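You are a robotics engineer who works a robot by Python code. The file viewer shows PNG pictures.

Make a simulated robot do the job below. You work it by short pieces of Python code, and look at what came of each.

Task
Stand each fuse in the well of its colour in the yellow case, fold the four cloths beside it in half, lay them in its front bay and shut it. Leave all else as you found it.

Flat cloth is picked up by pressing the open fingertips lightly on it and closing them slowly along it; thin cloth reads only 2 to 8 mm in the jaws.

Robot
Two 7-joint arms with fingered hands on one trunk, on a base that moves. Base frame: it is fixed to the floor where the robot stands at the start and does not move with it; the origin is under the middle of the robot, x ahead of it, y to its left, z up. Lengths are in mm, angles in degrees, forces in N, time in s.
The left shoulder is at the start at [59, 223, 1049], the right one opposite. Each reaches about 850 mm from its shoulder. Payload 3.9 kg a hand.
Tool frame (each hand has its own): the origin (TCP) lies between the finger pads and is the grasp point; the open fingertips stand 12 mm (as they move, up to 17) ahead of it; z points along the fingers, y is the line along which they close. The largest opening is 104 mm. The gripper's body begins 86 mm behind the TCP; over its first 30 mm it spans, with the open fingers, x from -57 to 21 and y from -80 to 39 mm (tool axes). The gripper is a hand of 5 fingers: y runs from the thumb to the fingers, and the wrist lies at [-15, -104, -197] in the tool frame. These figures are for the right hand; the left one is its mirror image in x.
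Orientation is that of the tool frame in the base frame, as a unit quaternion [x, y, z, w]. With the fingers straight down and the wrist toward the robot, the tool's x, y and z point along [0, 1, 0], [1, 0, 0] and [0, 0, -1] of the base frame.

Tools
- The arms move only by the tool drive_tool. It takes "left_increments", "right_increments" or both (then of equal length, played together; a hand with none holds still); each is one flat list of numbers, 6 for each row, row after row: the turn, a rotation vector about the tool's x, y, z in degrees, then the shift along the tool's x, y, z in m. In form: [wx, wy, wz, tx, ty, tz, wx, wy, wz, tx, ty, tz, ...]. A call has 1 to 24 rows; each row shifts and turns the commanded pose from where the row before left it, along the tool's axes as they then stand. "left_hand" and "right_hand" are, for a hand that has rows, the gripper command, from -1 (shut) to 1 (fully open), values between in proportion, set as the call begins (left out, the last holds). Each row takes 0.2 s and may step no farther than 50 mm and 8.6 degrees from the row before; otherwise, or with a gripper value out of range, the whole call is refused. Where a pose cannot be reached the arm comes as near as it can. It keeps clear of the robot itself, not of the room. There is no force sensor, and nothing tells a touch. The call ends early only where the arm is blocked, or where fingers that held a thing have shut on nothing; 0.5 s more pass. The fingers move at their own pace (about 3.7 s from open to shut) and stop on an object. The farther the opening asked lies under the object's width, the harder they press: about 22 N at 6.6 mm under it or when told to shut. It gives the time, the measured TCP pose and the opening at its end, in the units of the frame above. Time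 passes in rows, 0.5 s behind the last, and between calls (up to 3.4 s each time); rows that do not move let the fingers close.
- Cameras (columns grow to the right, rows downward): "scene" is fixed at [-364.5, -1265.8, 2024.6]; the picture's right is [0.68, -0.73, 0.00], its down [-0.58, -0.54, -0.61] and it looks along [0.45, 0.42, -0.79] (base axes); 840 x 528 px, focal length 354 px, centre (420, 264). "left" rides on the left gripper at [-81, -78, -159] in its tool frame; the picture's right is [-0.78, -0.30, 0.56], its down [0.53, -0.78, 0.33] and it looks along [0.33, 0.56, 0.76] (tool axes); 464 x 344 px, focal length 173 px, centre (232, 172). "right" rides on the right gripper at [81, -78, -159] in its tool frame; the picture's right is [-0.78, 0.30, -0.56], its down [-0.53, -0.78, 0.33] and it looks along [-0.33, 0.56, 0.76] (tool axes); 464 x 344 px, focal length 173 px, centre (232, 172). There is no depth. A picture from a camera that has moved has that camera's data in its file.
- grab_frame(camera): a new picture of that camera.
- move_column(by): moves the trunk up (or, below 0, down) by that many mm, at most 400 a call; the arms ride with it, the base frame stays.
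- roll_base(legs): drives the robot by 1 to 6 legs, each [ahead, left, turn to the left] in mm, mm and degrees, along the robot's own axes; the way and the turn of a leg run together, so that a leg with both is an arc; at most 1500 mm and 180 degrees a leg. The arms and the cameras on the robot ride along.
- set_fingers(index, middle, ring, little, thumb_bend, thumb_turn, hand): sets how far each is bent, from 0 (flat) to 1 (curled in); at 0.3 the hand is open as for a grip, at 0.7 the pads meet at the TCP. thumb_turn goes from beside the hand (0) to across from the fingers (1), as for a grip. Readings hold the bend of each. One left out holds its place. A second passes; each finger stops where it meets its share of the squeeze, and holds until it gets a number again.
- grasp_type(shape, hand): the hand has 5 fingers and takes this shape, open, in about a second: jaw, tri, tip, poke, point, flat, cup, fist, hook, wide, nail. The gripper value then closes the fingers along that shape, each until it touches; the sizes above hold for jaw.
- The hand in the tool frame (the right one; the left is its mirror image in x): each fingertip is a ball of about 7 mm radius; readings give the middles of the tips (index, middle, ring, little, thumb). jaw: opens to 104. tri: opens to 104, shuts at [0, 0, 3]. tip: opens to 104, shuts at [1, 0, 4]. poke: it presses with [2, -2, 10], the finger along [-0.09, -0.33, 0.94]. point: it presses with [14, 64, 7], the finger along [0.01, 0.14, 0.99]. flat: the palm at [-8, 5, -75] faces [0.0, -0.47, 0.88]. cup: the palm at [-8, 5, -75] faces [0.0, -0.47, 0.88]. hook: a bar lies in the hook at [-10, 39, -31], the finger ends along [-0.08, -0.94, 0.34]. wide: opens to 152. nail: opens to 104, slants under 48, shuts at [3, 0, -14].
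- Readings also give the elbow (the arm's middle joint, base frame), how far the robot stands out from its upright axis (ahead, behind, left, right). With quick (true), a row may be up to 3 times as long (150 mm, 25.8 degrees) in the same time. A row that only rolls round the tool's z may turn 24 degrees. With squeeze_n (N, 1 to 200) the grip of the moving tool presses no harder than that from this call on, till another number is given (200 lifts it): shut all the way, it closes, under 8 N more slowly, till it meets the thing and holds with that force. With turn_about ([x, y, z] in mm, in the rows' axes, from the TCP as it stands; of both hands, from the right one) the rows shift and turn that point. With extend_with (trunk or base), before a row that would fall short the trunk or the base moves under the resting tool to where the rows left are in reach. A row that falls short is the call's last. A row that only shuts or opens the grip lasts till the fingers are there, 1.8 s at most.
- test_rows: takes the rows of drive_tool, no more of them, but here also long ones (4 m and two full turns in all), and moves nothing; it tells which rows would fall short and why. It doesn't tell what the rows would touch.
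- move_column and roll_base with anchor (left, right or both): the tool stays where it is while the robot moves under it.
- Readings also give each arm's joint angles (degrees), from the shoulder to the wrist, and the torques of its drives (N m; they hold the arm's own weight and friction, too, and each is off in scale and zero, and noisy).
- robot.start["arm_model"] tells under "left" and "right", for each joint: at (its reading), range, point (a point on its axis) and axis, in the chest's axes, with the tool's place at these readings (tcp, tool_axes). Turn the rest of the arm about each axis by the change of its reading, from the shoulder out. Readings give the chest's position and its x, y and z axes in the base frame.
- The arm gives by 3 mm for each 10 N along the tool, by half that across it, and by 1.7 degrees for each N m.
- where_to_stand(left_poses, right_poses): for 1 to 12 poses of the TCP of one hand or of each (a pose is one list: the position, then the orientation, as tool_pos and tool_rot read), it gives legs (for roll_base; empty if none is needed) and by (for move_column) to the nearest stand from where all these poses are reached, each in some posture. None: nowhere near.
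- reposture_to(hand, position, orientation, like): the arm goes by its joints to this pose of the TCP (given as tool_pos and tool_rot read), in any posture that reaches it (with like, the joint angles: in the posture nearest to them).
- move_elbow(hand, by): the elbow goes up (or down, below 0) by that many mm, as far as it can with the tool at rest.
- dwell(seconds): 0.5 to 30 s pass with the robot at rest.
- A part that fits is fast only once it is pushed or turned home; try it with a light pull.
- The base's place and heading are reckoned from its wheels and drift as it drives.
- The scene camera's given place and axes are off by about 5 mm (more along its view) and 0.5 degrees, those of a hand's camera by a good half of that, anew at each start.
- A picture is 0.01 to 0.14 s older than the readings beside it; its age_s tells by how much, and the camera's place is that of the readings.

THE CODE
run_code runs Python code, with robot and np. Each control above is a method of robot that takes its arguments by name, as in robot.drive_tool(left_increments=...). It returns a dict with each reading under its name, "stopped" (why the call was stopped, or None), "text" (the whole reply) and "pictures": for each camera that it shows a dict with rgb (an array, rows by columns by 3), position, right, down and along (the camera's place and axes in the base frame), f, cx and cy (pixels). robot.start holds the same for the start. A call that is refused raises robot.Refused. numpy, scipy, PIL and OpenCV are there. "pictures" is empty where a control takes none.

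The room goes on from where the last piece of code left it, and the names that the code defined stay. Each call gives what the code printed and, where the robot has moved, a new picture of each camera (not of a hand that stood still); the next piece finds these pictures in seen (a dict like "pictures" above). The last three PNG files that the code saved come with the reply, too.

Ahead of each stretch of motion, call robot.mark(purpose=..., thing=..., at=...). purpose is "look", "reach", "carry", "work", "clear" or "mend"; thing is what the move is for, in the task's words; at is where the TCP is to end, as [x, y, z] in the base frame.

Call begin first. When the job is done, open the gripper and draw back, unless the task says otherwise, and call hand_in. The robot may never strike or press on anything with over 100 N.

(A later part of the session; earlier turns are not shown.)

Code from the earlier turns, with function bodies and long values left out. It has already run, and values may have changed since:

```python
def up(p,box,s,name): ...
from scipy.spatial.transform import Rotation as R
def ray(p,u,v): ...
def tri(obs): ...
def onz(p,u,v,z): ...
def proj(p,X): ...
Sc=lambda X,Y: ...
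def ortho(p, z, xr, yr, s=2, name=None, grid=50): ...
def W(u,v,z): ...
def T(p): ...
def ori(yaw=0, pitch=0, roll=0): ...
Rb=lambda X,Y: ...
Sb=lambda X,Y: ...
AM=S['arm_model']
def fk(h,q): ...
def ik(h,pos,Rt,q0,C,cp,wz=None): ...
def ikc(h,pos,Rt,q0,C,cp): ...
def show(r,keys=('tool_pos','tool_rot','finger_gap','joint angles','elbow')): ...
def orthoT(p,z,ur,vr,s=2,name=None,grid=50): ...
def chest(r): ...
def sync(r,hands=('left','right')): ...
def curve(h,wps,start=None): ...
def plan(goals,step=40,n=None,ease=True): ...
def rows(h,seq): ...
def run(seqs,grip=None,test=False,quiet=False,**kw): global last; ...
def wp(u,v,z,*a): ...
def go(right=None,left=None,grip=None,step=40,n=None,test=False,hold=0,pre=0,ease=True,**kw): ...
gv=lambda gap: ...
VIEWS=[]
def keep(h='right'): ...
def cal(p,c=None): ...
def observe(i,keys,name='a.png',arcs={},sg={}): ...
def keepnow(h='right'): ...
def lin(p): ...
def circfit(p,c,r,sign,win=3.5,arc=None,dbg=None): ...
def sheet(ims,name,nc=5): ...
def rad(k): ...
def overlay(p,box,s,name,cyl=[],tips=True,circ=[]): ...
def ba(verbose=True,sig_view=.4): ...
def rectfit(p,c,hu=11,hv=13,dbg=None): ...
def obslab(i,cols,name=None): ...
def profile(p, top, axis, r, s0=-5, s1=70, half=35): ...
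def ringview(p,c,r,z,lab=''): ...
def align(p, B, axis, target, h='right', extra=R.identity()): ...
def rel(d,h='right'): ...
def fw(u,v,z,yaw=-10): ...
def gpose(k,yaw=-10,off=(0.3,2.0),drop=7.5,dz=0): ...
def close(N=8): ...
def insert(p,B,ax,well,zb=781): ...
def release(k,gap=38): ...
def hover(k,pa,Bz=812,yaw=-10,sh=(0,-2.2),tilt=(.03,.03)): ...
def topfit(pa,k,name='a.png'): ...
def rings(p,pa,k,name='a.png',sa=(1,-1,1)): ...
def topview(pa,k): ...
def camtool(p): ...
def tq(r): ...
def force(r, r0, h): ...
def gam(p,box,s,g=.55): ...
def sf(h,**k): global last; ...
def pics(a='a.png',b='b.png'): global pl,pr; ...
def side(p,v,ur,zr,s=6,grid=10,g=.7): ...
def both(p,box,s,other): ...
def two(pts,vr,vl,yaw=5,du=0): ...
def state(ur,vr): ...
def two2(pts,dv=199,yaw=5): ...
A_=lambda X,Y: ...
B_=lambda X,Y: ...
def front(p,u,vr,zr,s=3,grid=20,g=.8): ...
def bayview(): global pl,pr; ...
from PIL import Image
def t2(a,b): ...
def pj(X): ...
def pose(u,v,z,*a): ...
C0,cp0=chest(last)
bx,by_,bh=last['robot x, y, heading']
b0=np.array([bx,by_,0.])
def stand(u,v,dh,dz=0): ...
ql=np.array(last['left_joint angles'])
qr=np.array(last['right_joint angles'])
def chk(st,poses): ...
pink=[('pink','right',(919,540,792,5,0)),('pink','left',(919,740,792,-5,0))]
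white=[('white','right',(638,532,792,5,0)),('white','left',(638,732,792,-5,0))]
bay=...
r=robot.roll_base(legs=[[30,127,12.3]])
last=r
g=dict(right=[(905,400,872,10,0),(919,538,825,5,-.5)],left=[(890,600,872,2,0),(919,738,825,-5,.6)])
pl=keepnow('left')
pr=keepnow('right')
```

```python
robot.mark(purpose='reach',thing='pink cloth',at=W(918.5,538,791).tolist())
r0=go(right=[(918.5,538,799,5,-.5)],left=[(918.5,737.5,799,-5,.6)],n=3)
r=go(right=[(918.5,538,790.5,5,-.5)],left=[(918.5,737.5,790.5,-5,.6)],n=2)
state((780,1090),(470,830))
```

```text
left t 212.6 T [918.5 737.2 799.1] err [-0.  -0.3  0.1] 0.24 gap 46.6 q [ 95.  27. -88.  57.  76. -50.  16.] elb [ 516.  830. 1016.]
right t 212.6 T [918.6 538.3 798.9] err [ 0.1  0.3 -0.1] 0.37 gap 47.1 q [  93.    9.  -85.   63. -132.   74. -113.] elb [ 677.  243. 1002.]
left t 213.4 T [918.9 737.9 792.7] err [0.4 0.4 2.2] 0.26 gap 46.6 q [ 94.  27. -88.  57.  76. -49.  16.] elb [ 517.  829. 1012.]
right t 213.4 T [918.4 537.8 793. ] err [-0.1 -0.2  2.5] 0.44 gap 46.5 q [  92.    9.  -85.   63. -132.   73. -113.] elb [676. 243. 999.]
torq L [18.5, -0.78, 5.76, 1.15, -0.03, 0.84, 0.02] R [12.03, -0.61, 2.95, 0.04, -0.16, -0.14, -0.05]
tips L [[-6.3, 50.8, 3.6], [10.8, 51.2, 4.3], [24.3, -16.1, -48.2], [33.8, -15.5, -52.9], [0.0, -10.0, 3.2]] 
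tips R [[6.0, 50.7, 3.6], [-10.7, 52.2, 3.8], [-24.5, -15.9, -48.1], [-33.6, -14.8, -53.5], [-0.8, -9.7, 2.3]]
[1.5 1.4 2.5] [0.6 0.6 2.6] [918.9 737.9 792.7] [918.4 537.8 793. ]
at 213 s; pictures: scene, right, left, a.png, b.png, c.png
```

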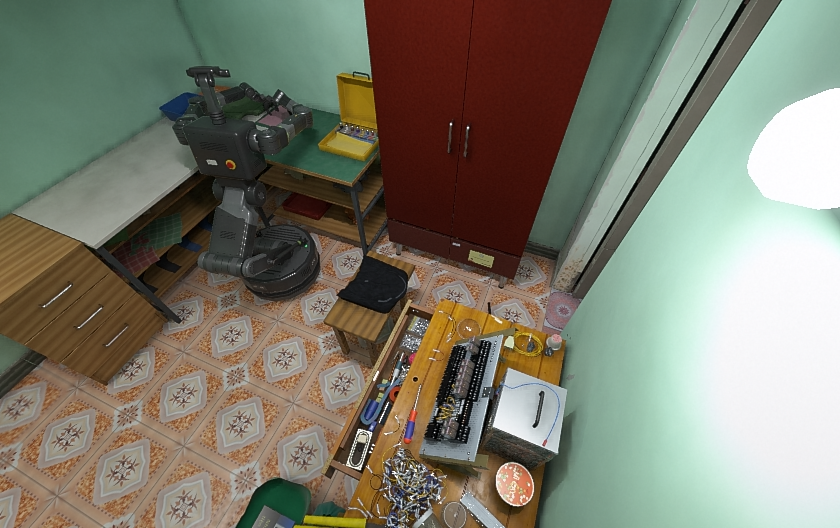

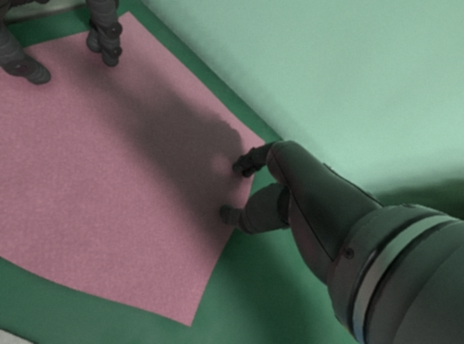

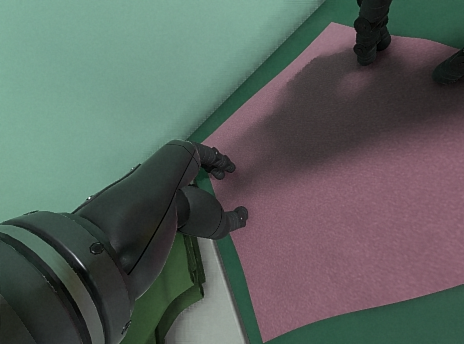

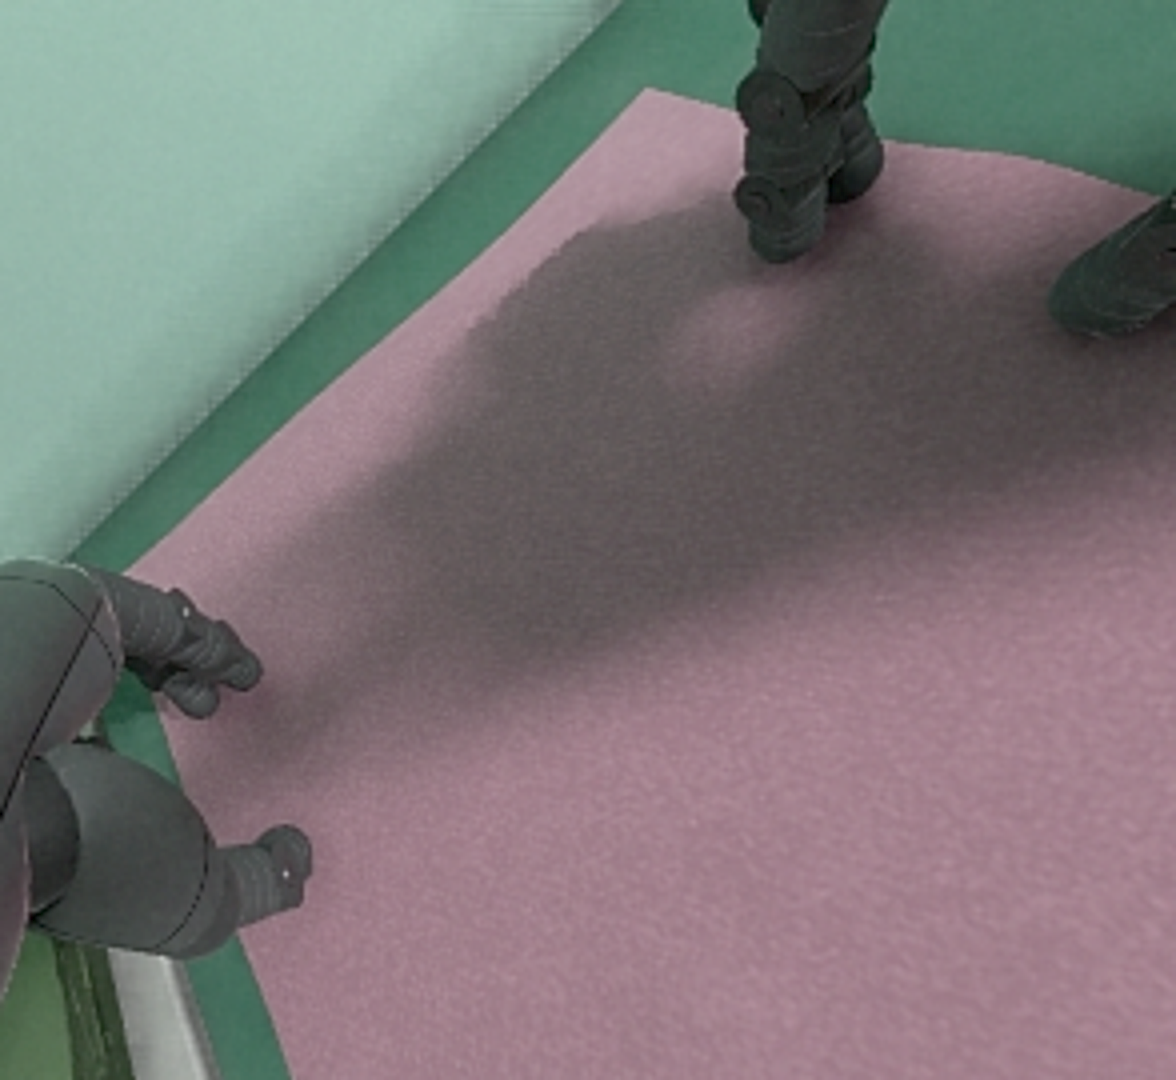

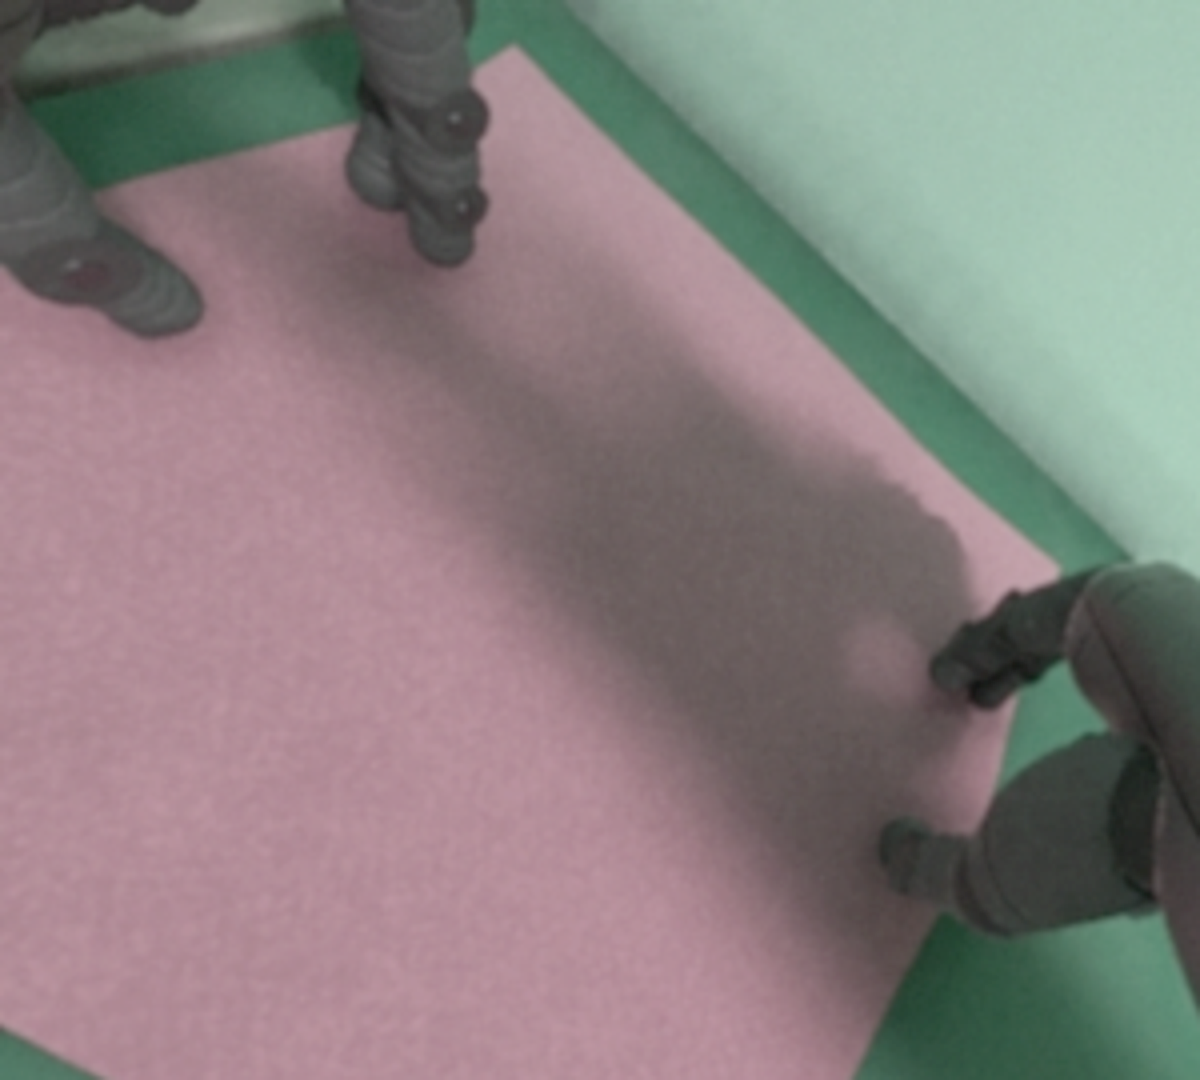

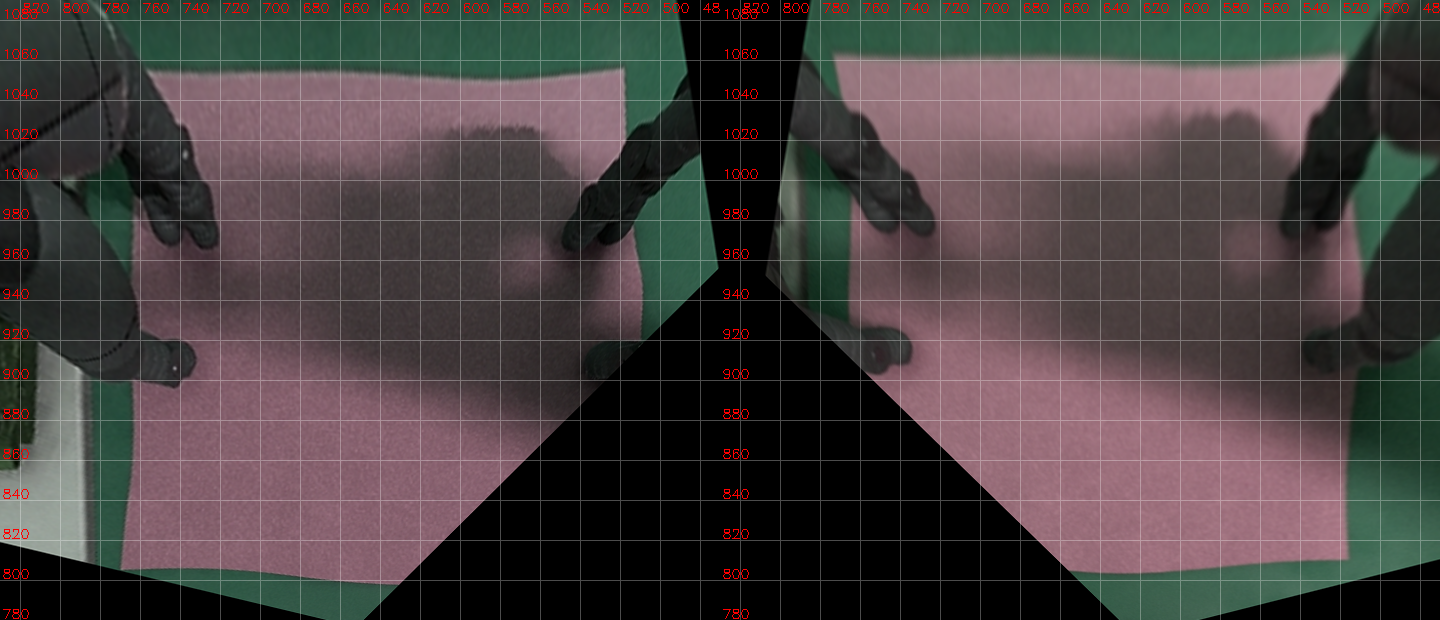

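```python
r=go(right=[(918.5,538,789.8,5,-.5)],left=[(918.5,737.5,789.9,-5,.6)],n=1)
sf('right',index=.5,middle=.5)
sf('left',index=.57,middle=.57)
state((780,1090),(470,830))
```

```text
left t 214.1 T [919.2 737.9 792.2] err [0.7 0.4 2.3] 0.37 gap 44.4 q [ 94.  27. -88.  56.  76. -49.  16.] elb [ 517.  829. 1012.]
right t 214.1 T [918.6 538.  792.9] err [0.1 0.  3.1] 0.44 gap 46.6 q [  92.    9.  -85.   63. -132.   73. -113.] elb [676. 244. 999.]
right 215.3 None [0.49, 0.48, 0.92, 0.92, 0.68, 1.0] [[6.8, 34.6, 4.0], [-10.3, 33.9, 3.7], [-24.5, -15.9, -48.1], [-33.6, -14.8, -53.5], [0.0, -11.4, 3.5]] 30.4
left 216.5 None [0.47, 0.56, 0.92, 0.92, 0.68, 1.0] [[-7.8, 36.3, 6.4], [10.8, 25.0, 5.0], [24.3, -16.1, -48.2], [33.8, -15.5, -52.9], [-1.1, -10.5, 3.4]] 31.2
torq L [17.56, 0.68, 4.5, 0.58, -0.01, -0.15, -0.11] R [11.57, -0.14, 2.75, 0.46, 0.11, 0.03, -0.05]
tips L [[-7.8, 36.3, 6.4], [10.8, 25.0, 5.0], [24.3, -16.1, -48.2], [33.8, -15.5, -52.9], [-1.1, -10.5, 3.4]] 
tips R [[6.8, 34.6, 4.0], [-10.3, 33.9, 3.7], [-24.5, -15.9, -48.1], [-33.6, -14.8, -53.5], [0.0, -11.4, 3.5]]
[ 5.4 -0.3  2.9] [2.7 2.2 2.3] [920.5 737.3 793.3] [919.2 538.4 793. ]
at 216 s; pictures: scene, right, left, a.png, b.png, c.png
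```

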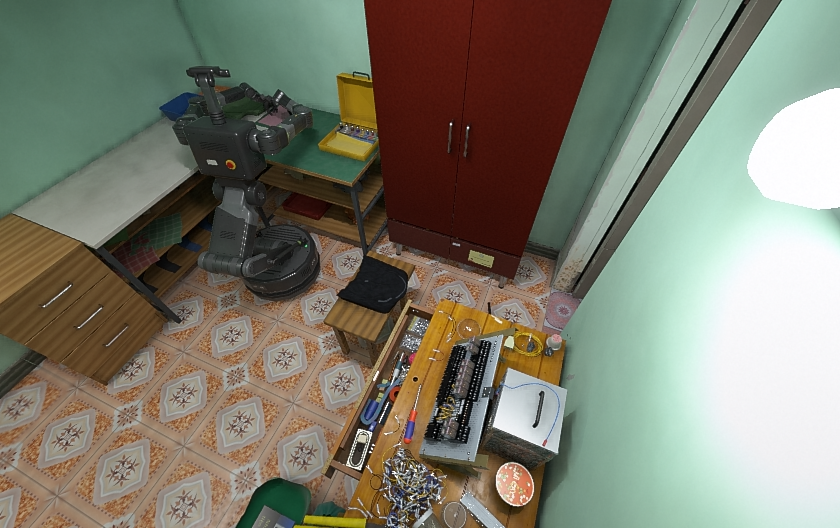

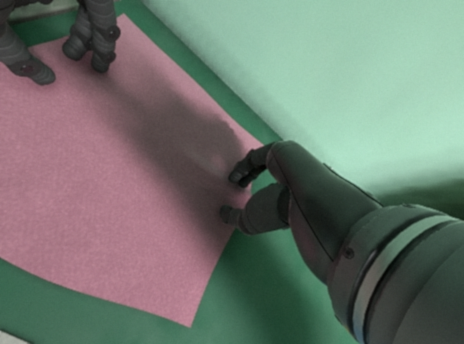

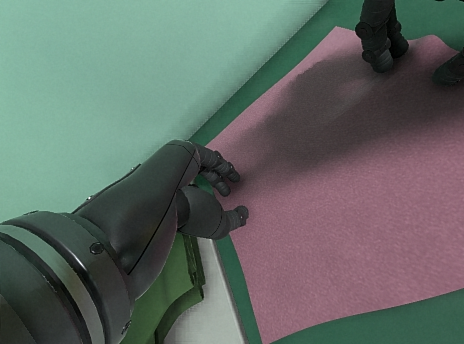

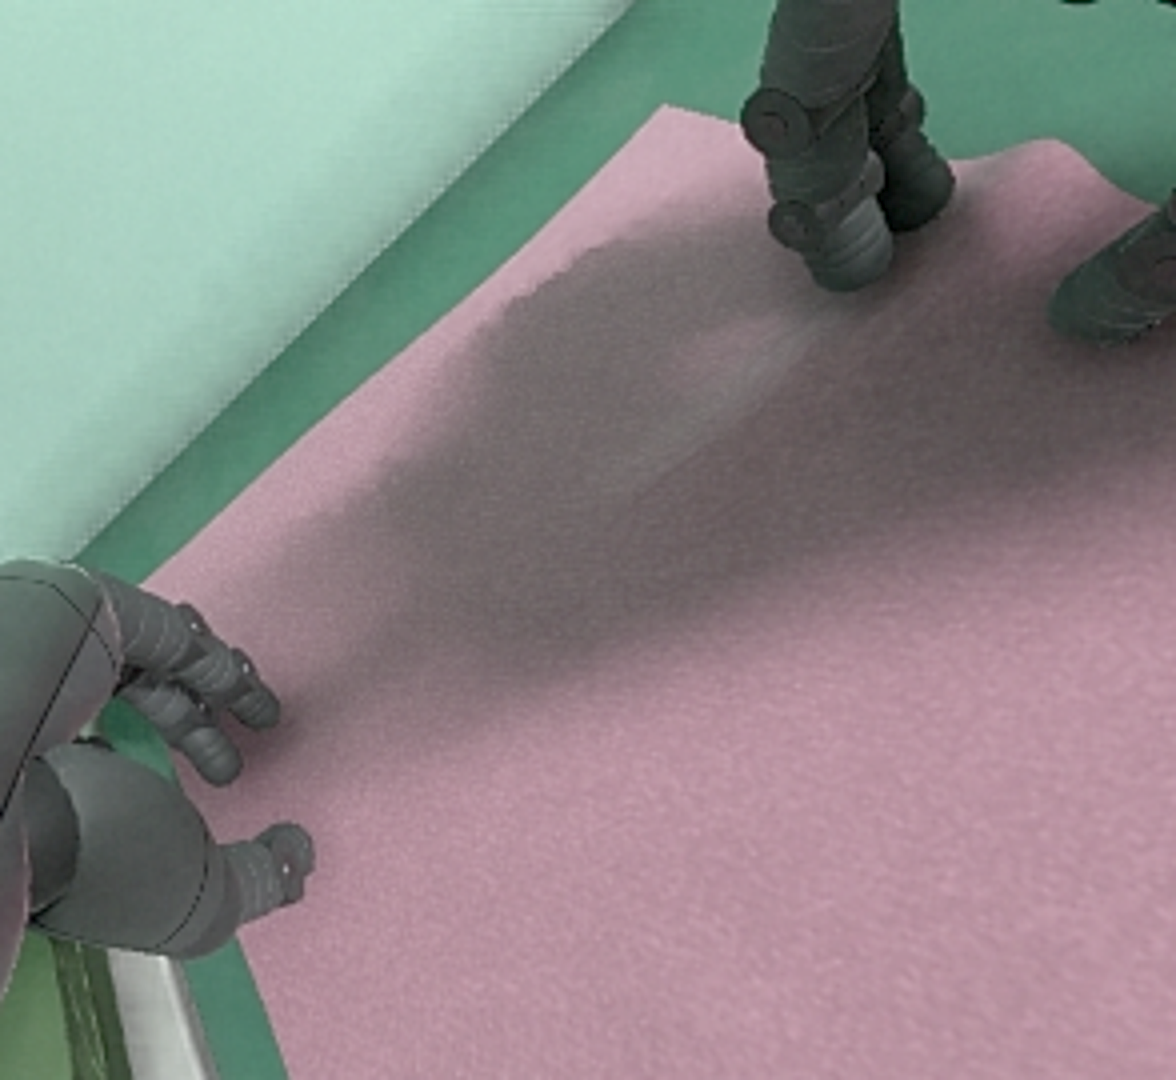

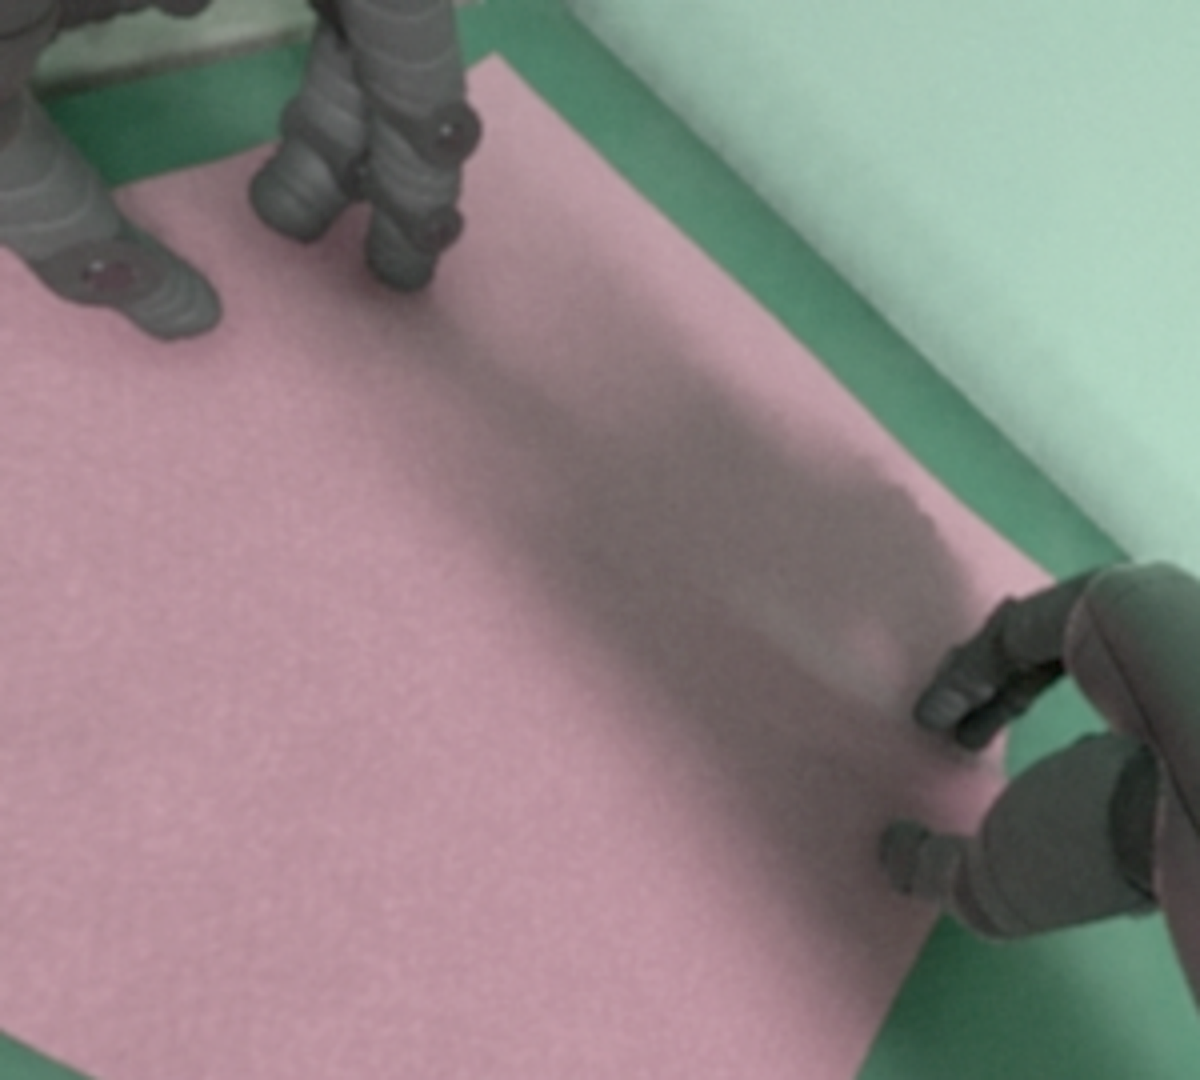

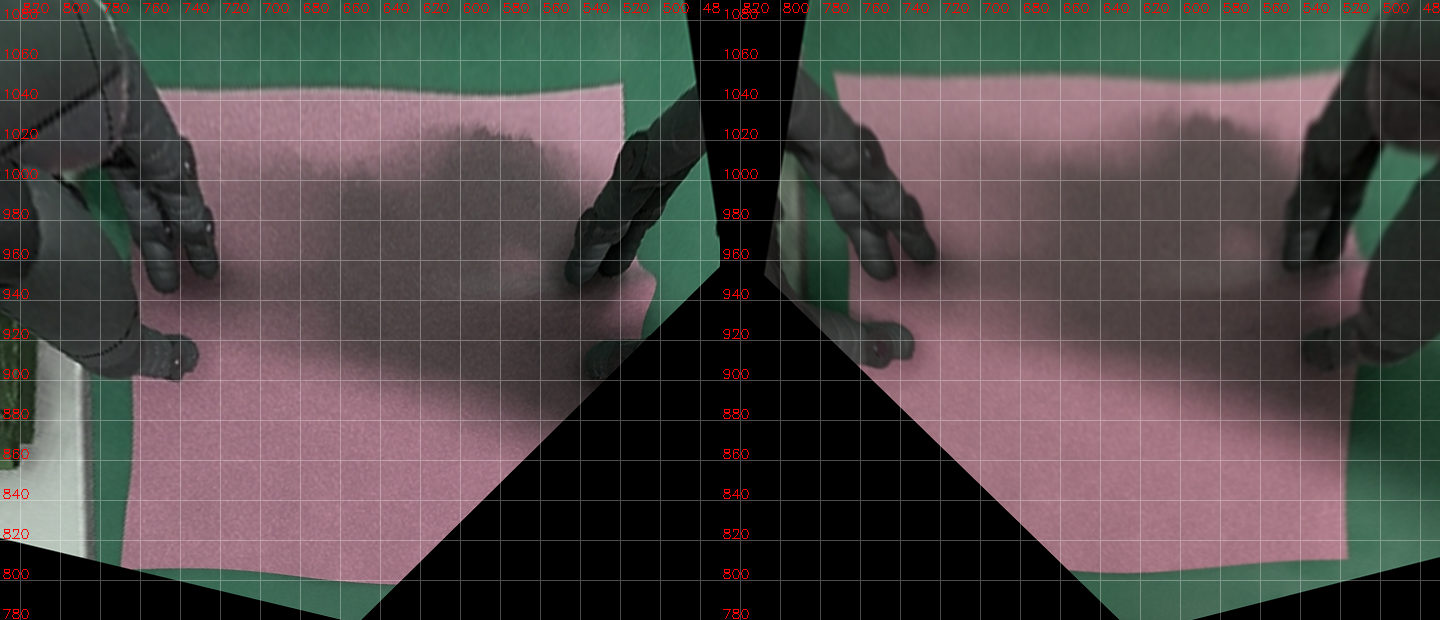

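```python
sf('left',index=.6,middle=.6)
sf('right',index=.62,middle=.62)
state((780,1090),(470,830))
```

```text
left 217.3 None [0.6, 0.59, 0.92, 0.92, 0.68, 1.0] [[-6.1, 21.5, 4.5], [11.2, 20.6, 3.9], [24.3, -16.1, -48.2], [33.8, -15.5, -52.9], [-1.1, -10.5, 3.4]] 15.6
right 218.6 None [0.62, 0.55, 0.92, 0.92, 0.68, 1.0] [[6.1, 18.2, 3.9], [-10.7, 26.2, 4.5], [-24.5, -15.9, -48.1], [-33.6, -14.8, -53.5], [0.0, -11.4, 3.5]] 14.2
torq L [18.47, 0.56, 5.03, 0.21, -0.15, 0.21, -0.08] R [10.31, -0.95, 2.4, 0.5, 1.28, 0.42, -0.11]
tips L [[-6.6, 20.1, 3.6], [11.2, 20.6, 3.9], [24.3, -16.1, -48.2], [33.8, -15.5, -52.9], [-1.1, -10.5, 3.4]] 
tips R [[6.1, 18.2, 3.9], [-10.7, 26.2, 4.5], [-24.5, -15.9, -48.1], [-33.6, -14.8, -53.5], [0.0, -11.4, 3.5]]
[ 3.1 -0.6  2.4] [5.4 2.6 3.4] [919.9 737.2 792.7] [920.8 538.5 794.3]
at 219 s; pictures: scene, right, left, a.png, b.png, c.png
```

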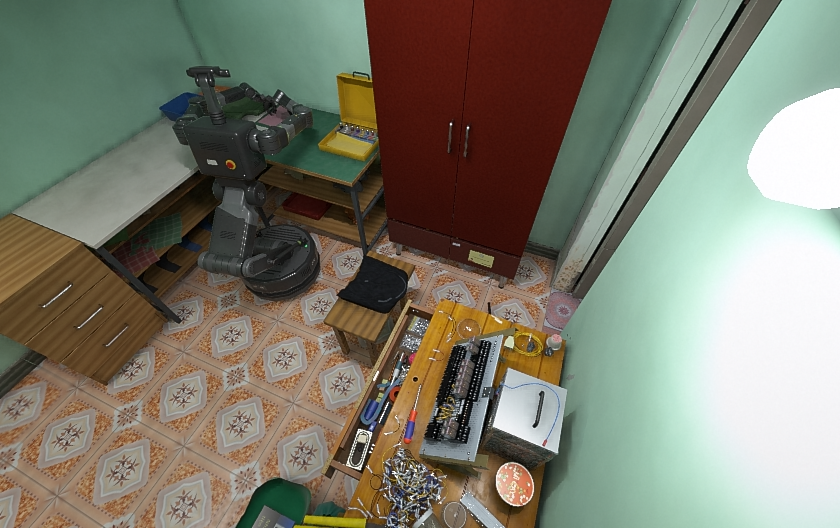

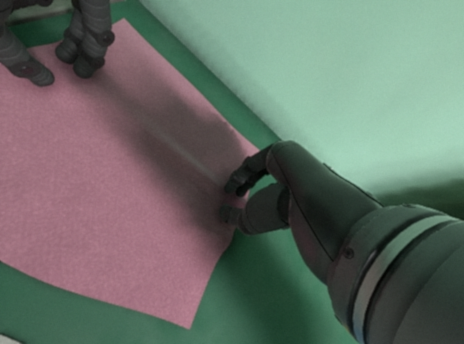

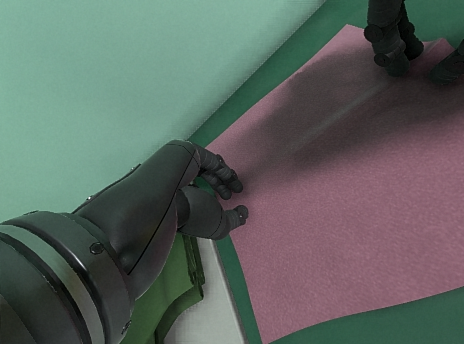

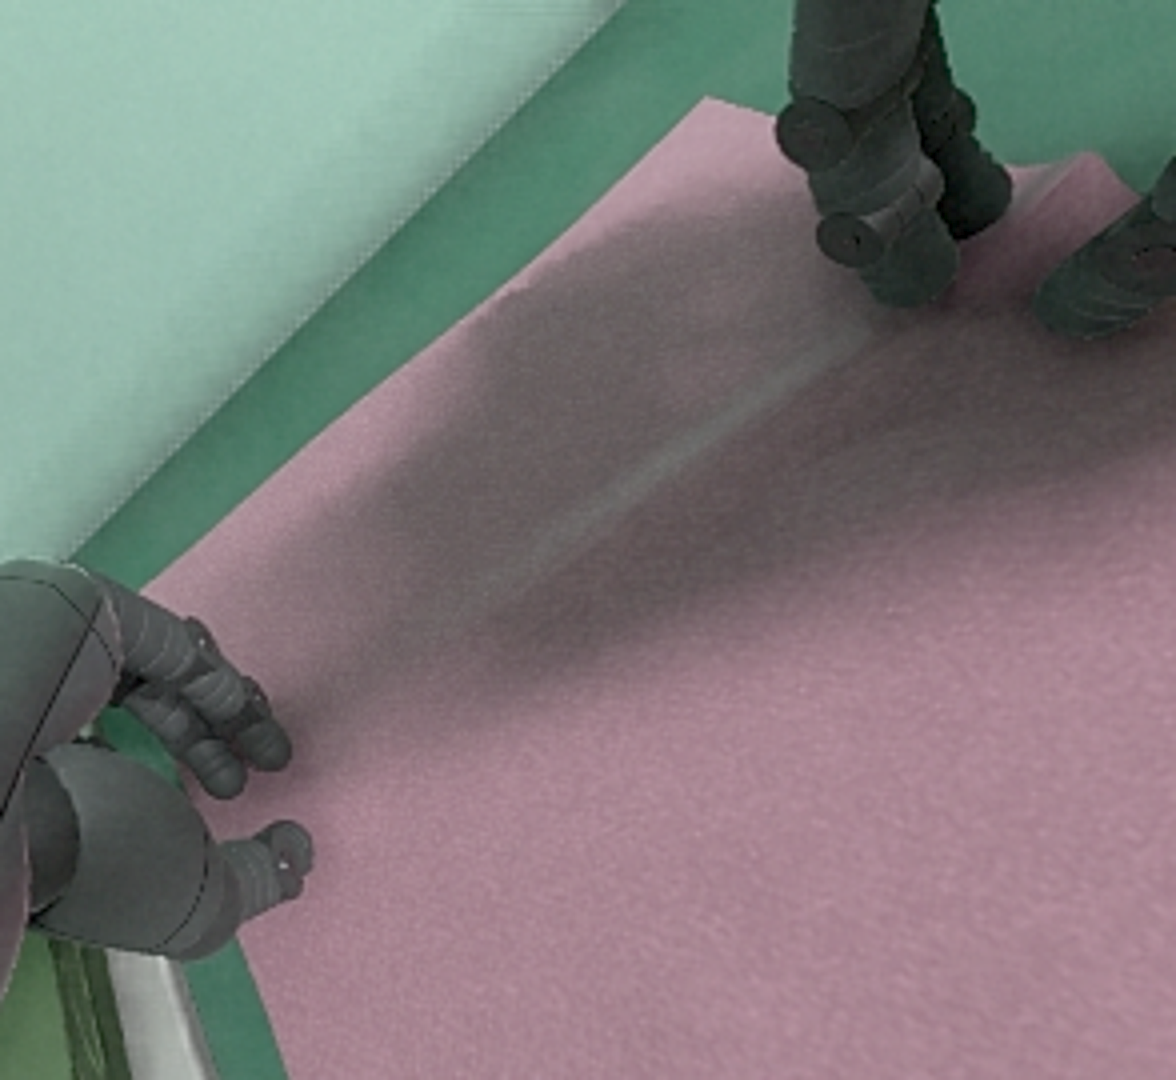

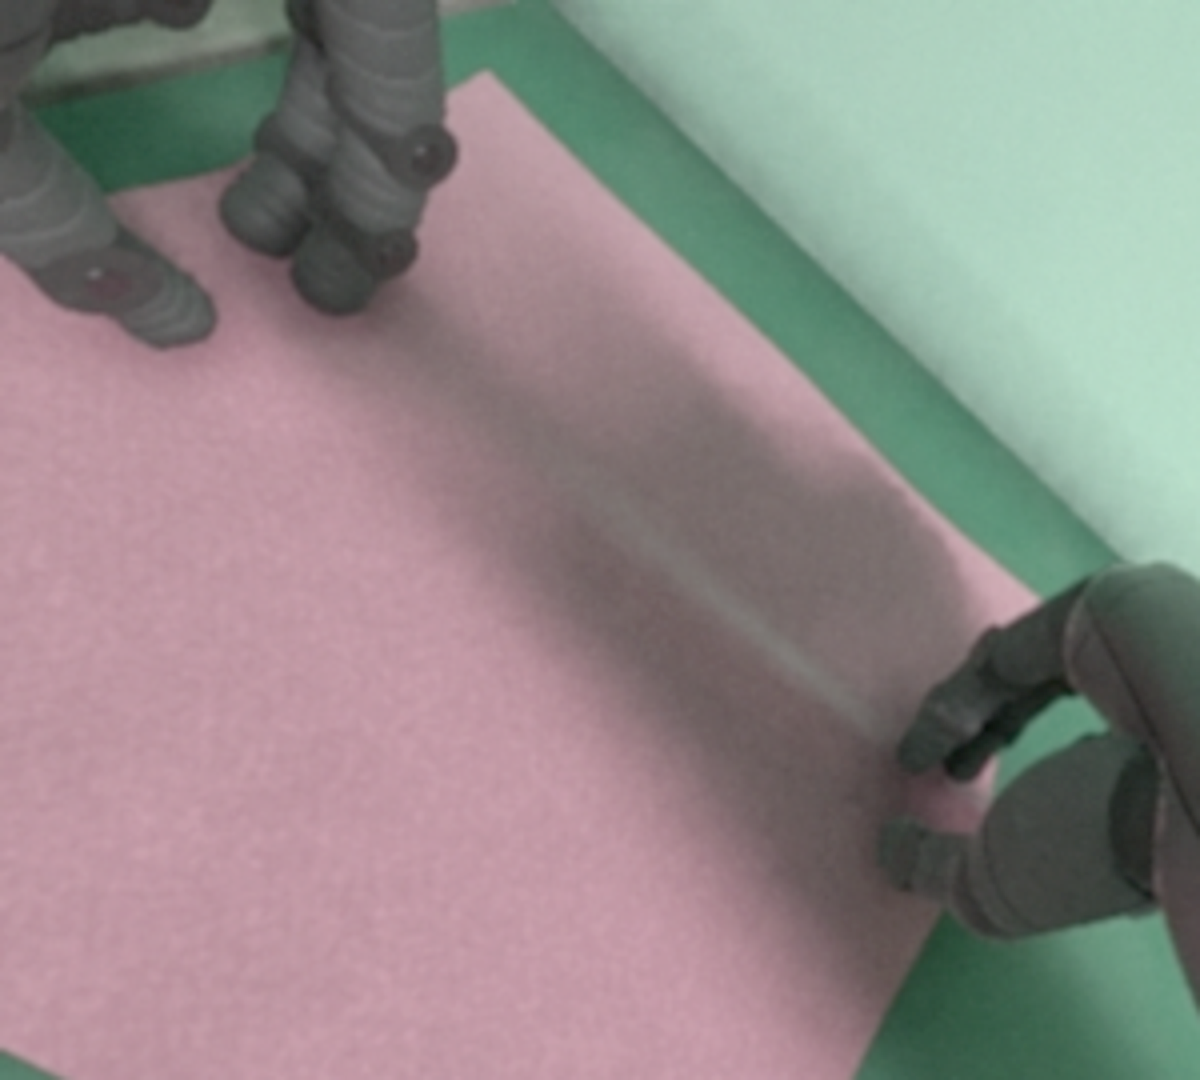

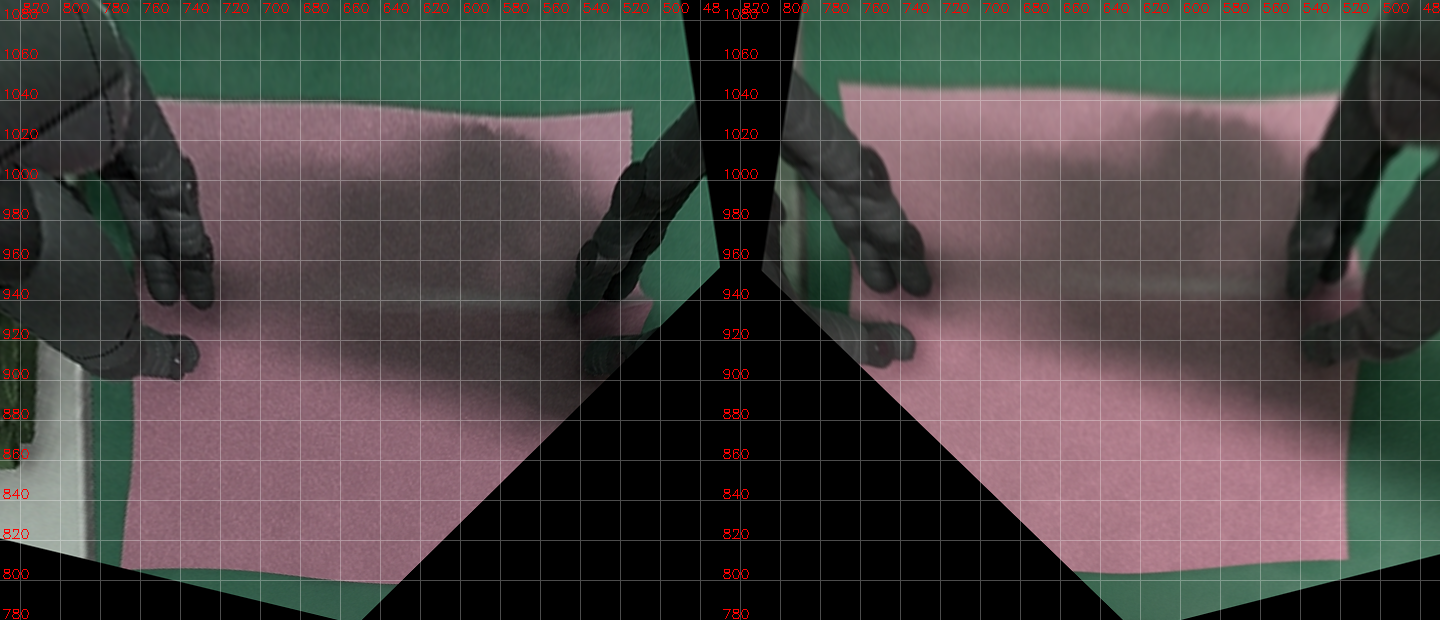

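```python
sf('left',index=.72,middle=.72)
sf('right',index=.72,middle=.72)
state((780,1090),(470,830))
```

```text
left 220.2 None [0.71, 0.71, 0.92, 0.92, 0.67, 1.0] [[-6.6, 6.3, 2.8], [9.6, 6.5, 2.2], [24.3, -16.1, -48.2], [33.8, -15.5, -52.9], [-0.4, -11.2, 3.0]] 2.7
right 221.3 None [0.72, 0.7, 0.92, 0.92, 0.68, 1.0] [[6.2, 2.3, 1.3], [-11.1, 8.3, 3.3], [-24.5, -15.9, -48.1], [-33.6, -14.8, -53.5], [0.0, -11.4, 3.5]] 0.0
torq L [17.95, -0.11, 4.7, 0.16, -0.15, 0.15, -0.1] R [11.5, -0.88, 3.05, -0.01, 0.06, 0.15, -0.19]
tips L [[-5.6, 5.2, 2.9], [9.9, 4.2, 0.8], [24.3, -16.1, -48.2], [33.8, -15.5, -52.9], [-0.4, -11.2, 3.0]] 
tips R [[6.2, 2.3, 1.3], [-11.1, 8.3, 3.3], [-24.5, -15.9, -48.1], [-33.6, -14.8, -53.5], [0.0, -11.4, 3.5]]
[1.8 0.  3.8] [1.6 0.8 3. ] [919.8 737.4 793.1] [919.3 538.7 793. ]
at 222 s; pictures: scene, right, left, a.png, b.png, c.png
```

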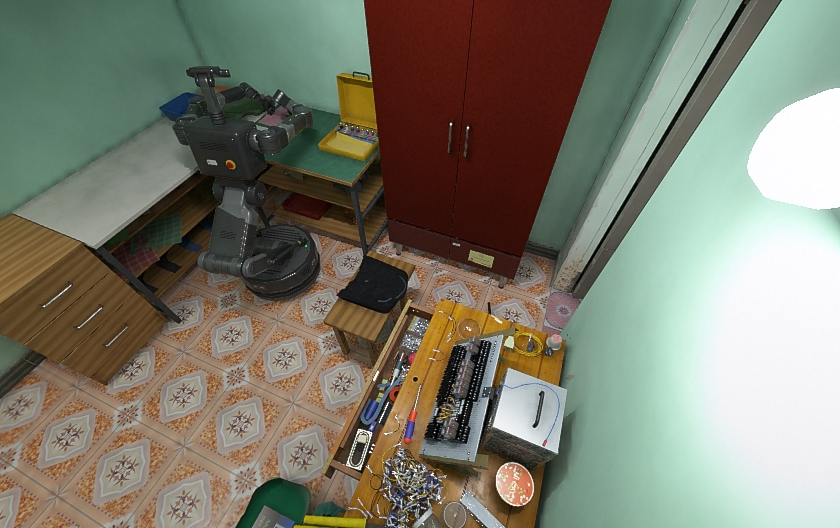

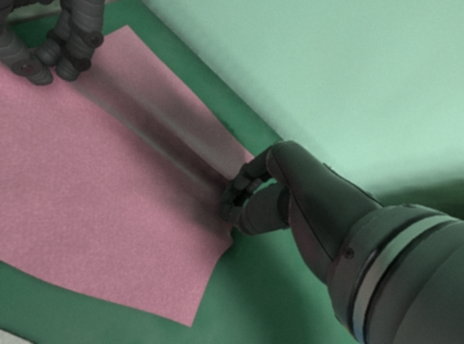

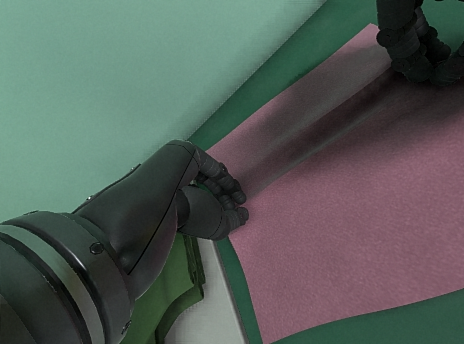

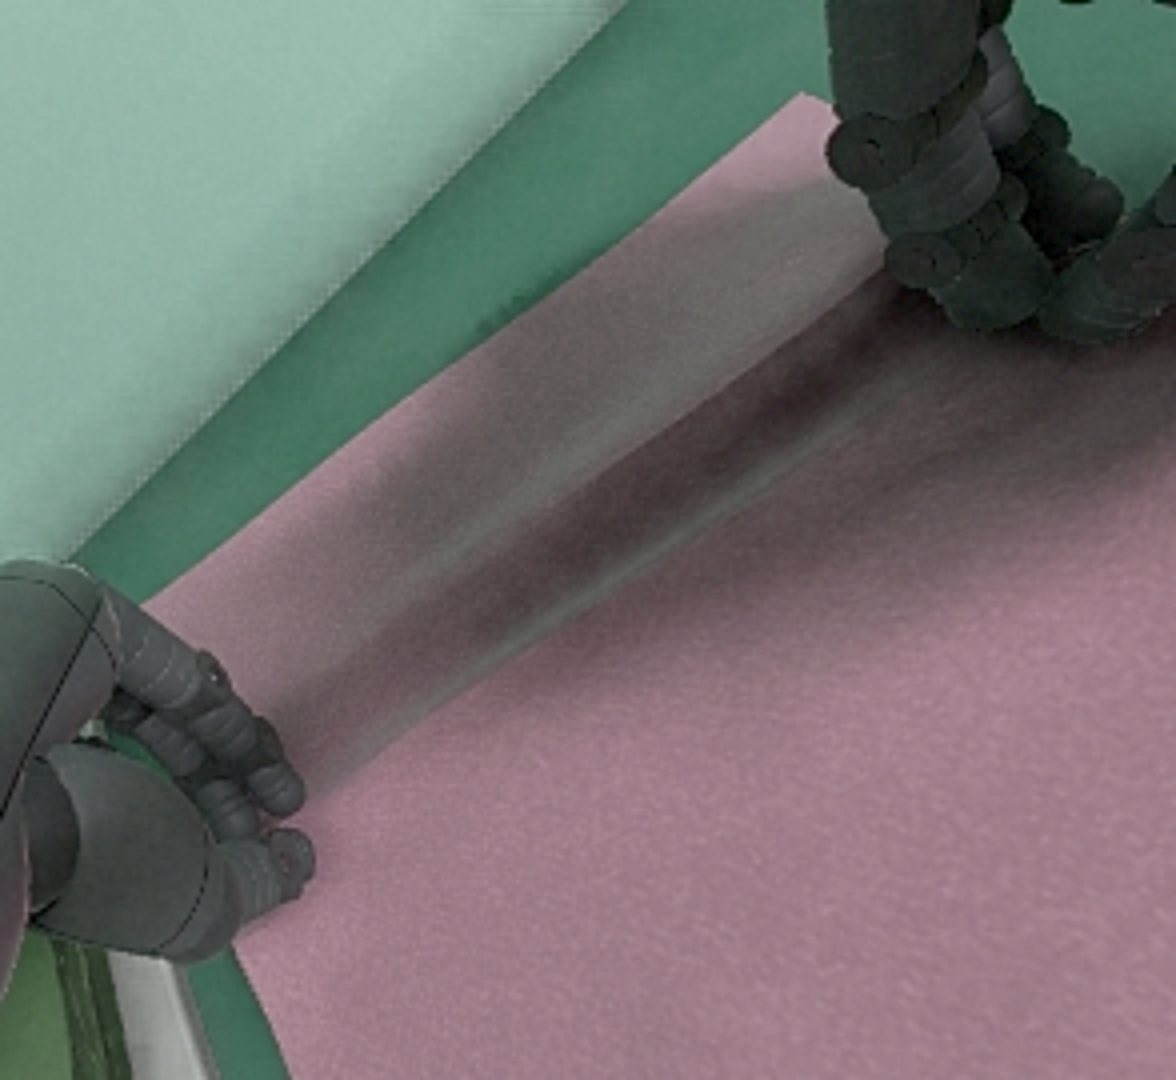

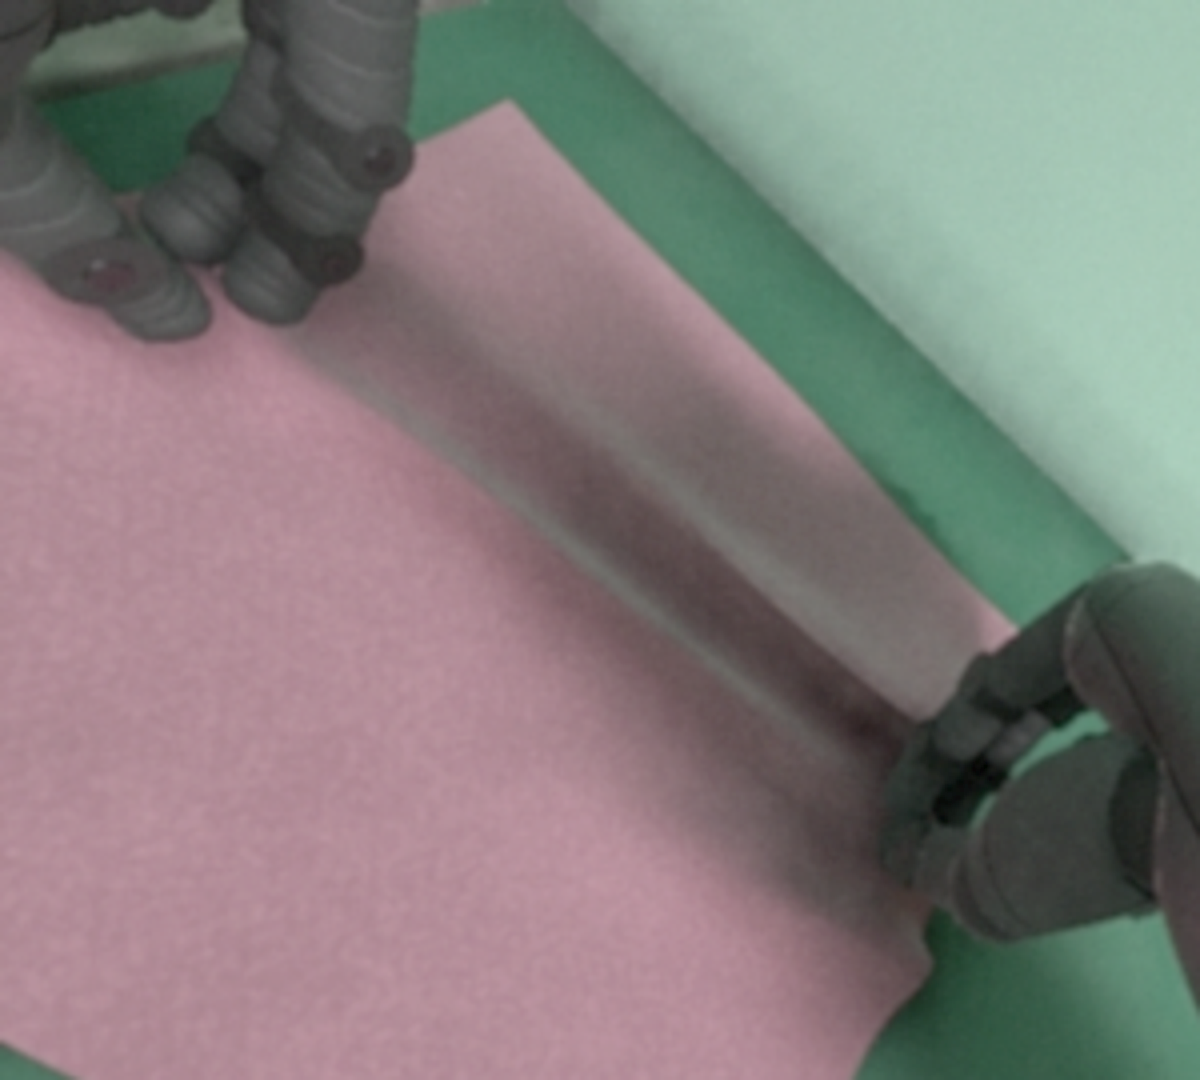

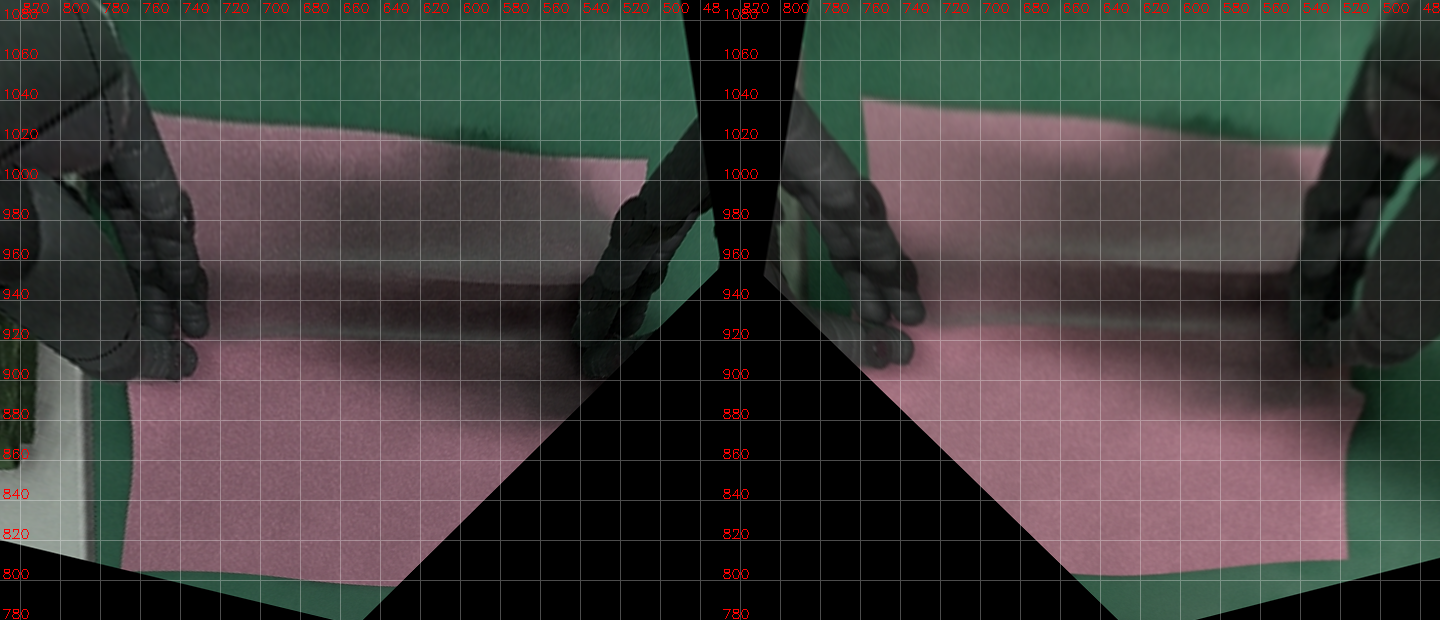

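```python
def avg(h,n=8):
    p=keepnow(h);p['rgb']=np.mean([robot.grab_frame(camera=h)['pictures'][h]['rgb'].astype(float) for _ in range(n)],0).astype(np.uint8);return p
pl=avg('left');pr=avg('right')
sheet([gam(pl,(380,20,464,110),9,.45),gam(pl,(200,165,284,255),9,.6)],'a.png',2)
sheet([gam(pr,(10,25,100,110),9,.6),gam(pr,(185,170,275,255),9,.45)],'b.png',2)
a,b=VIEWS[68],VIEWS[67]
sheet([gam(a,(380,20,464,110),6,.45),gam(a,(200,165,284,255),6,.6),gam(b,(10,20,94,110),6,.6),gam(b,(185,165,269,255),6,.45)],'c.png',2)
```

```text
at 222 s; pictures: a.png, b.png, c.png
```

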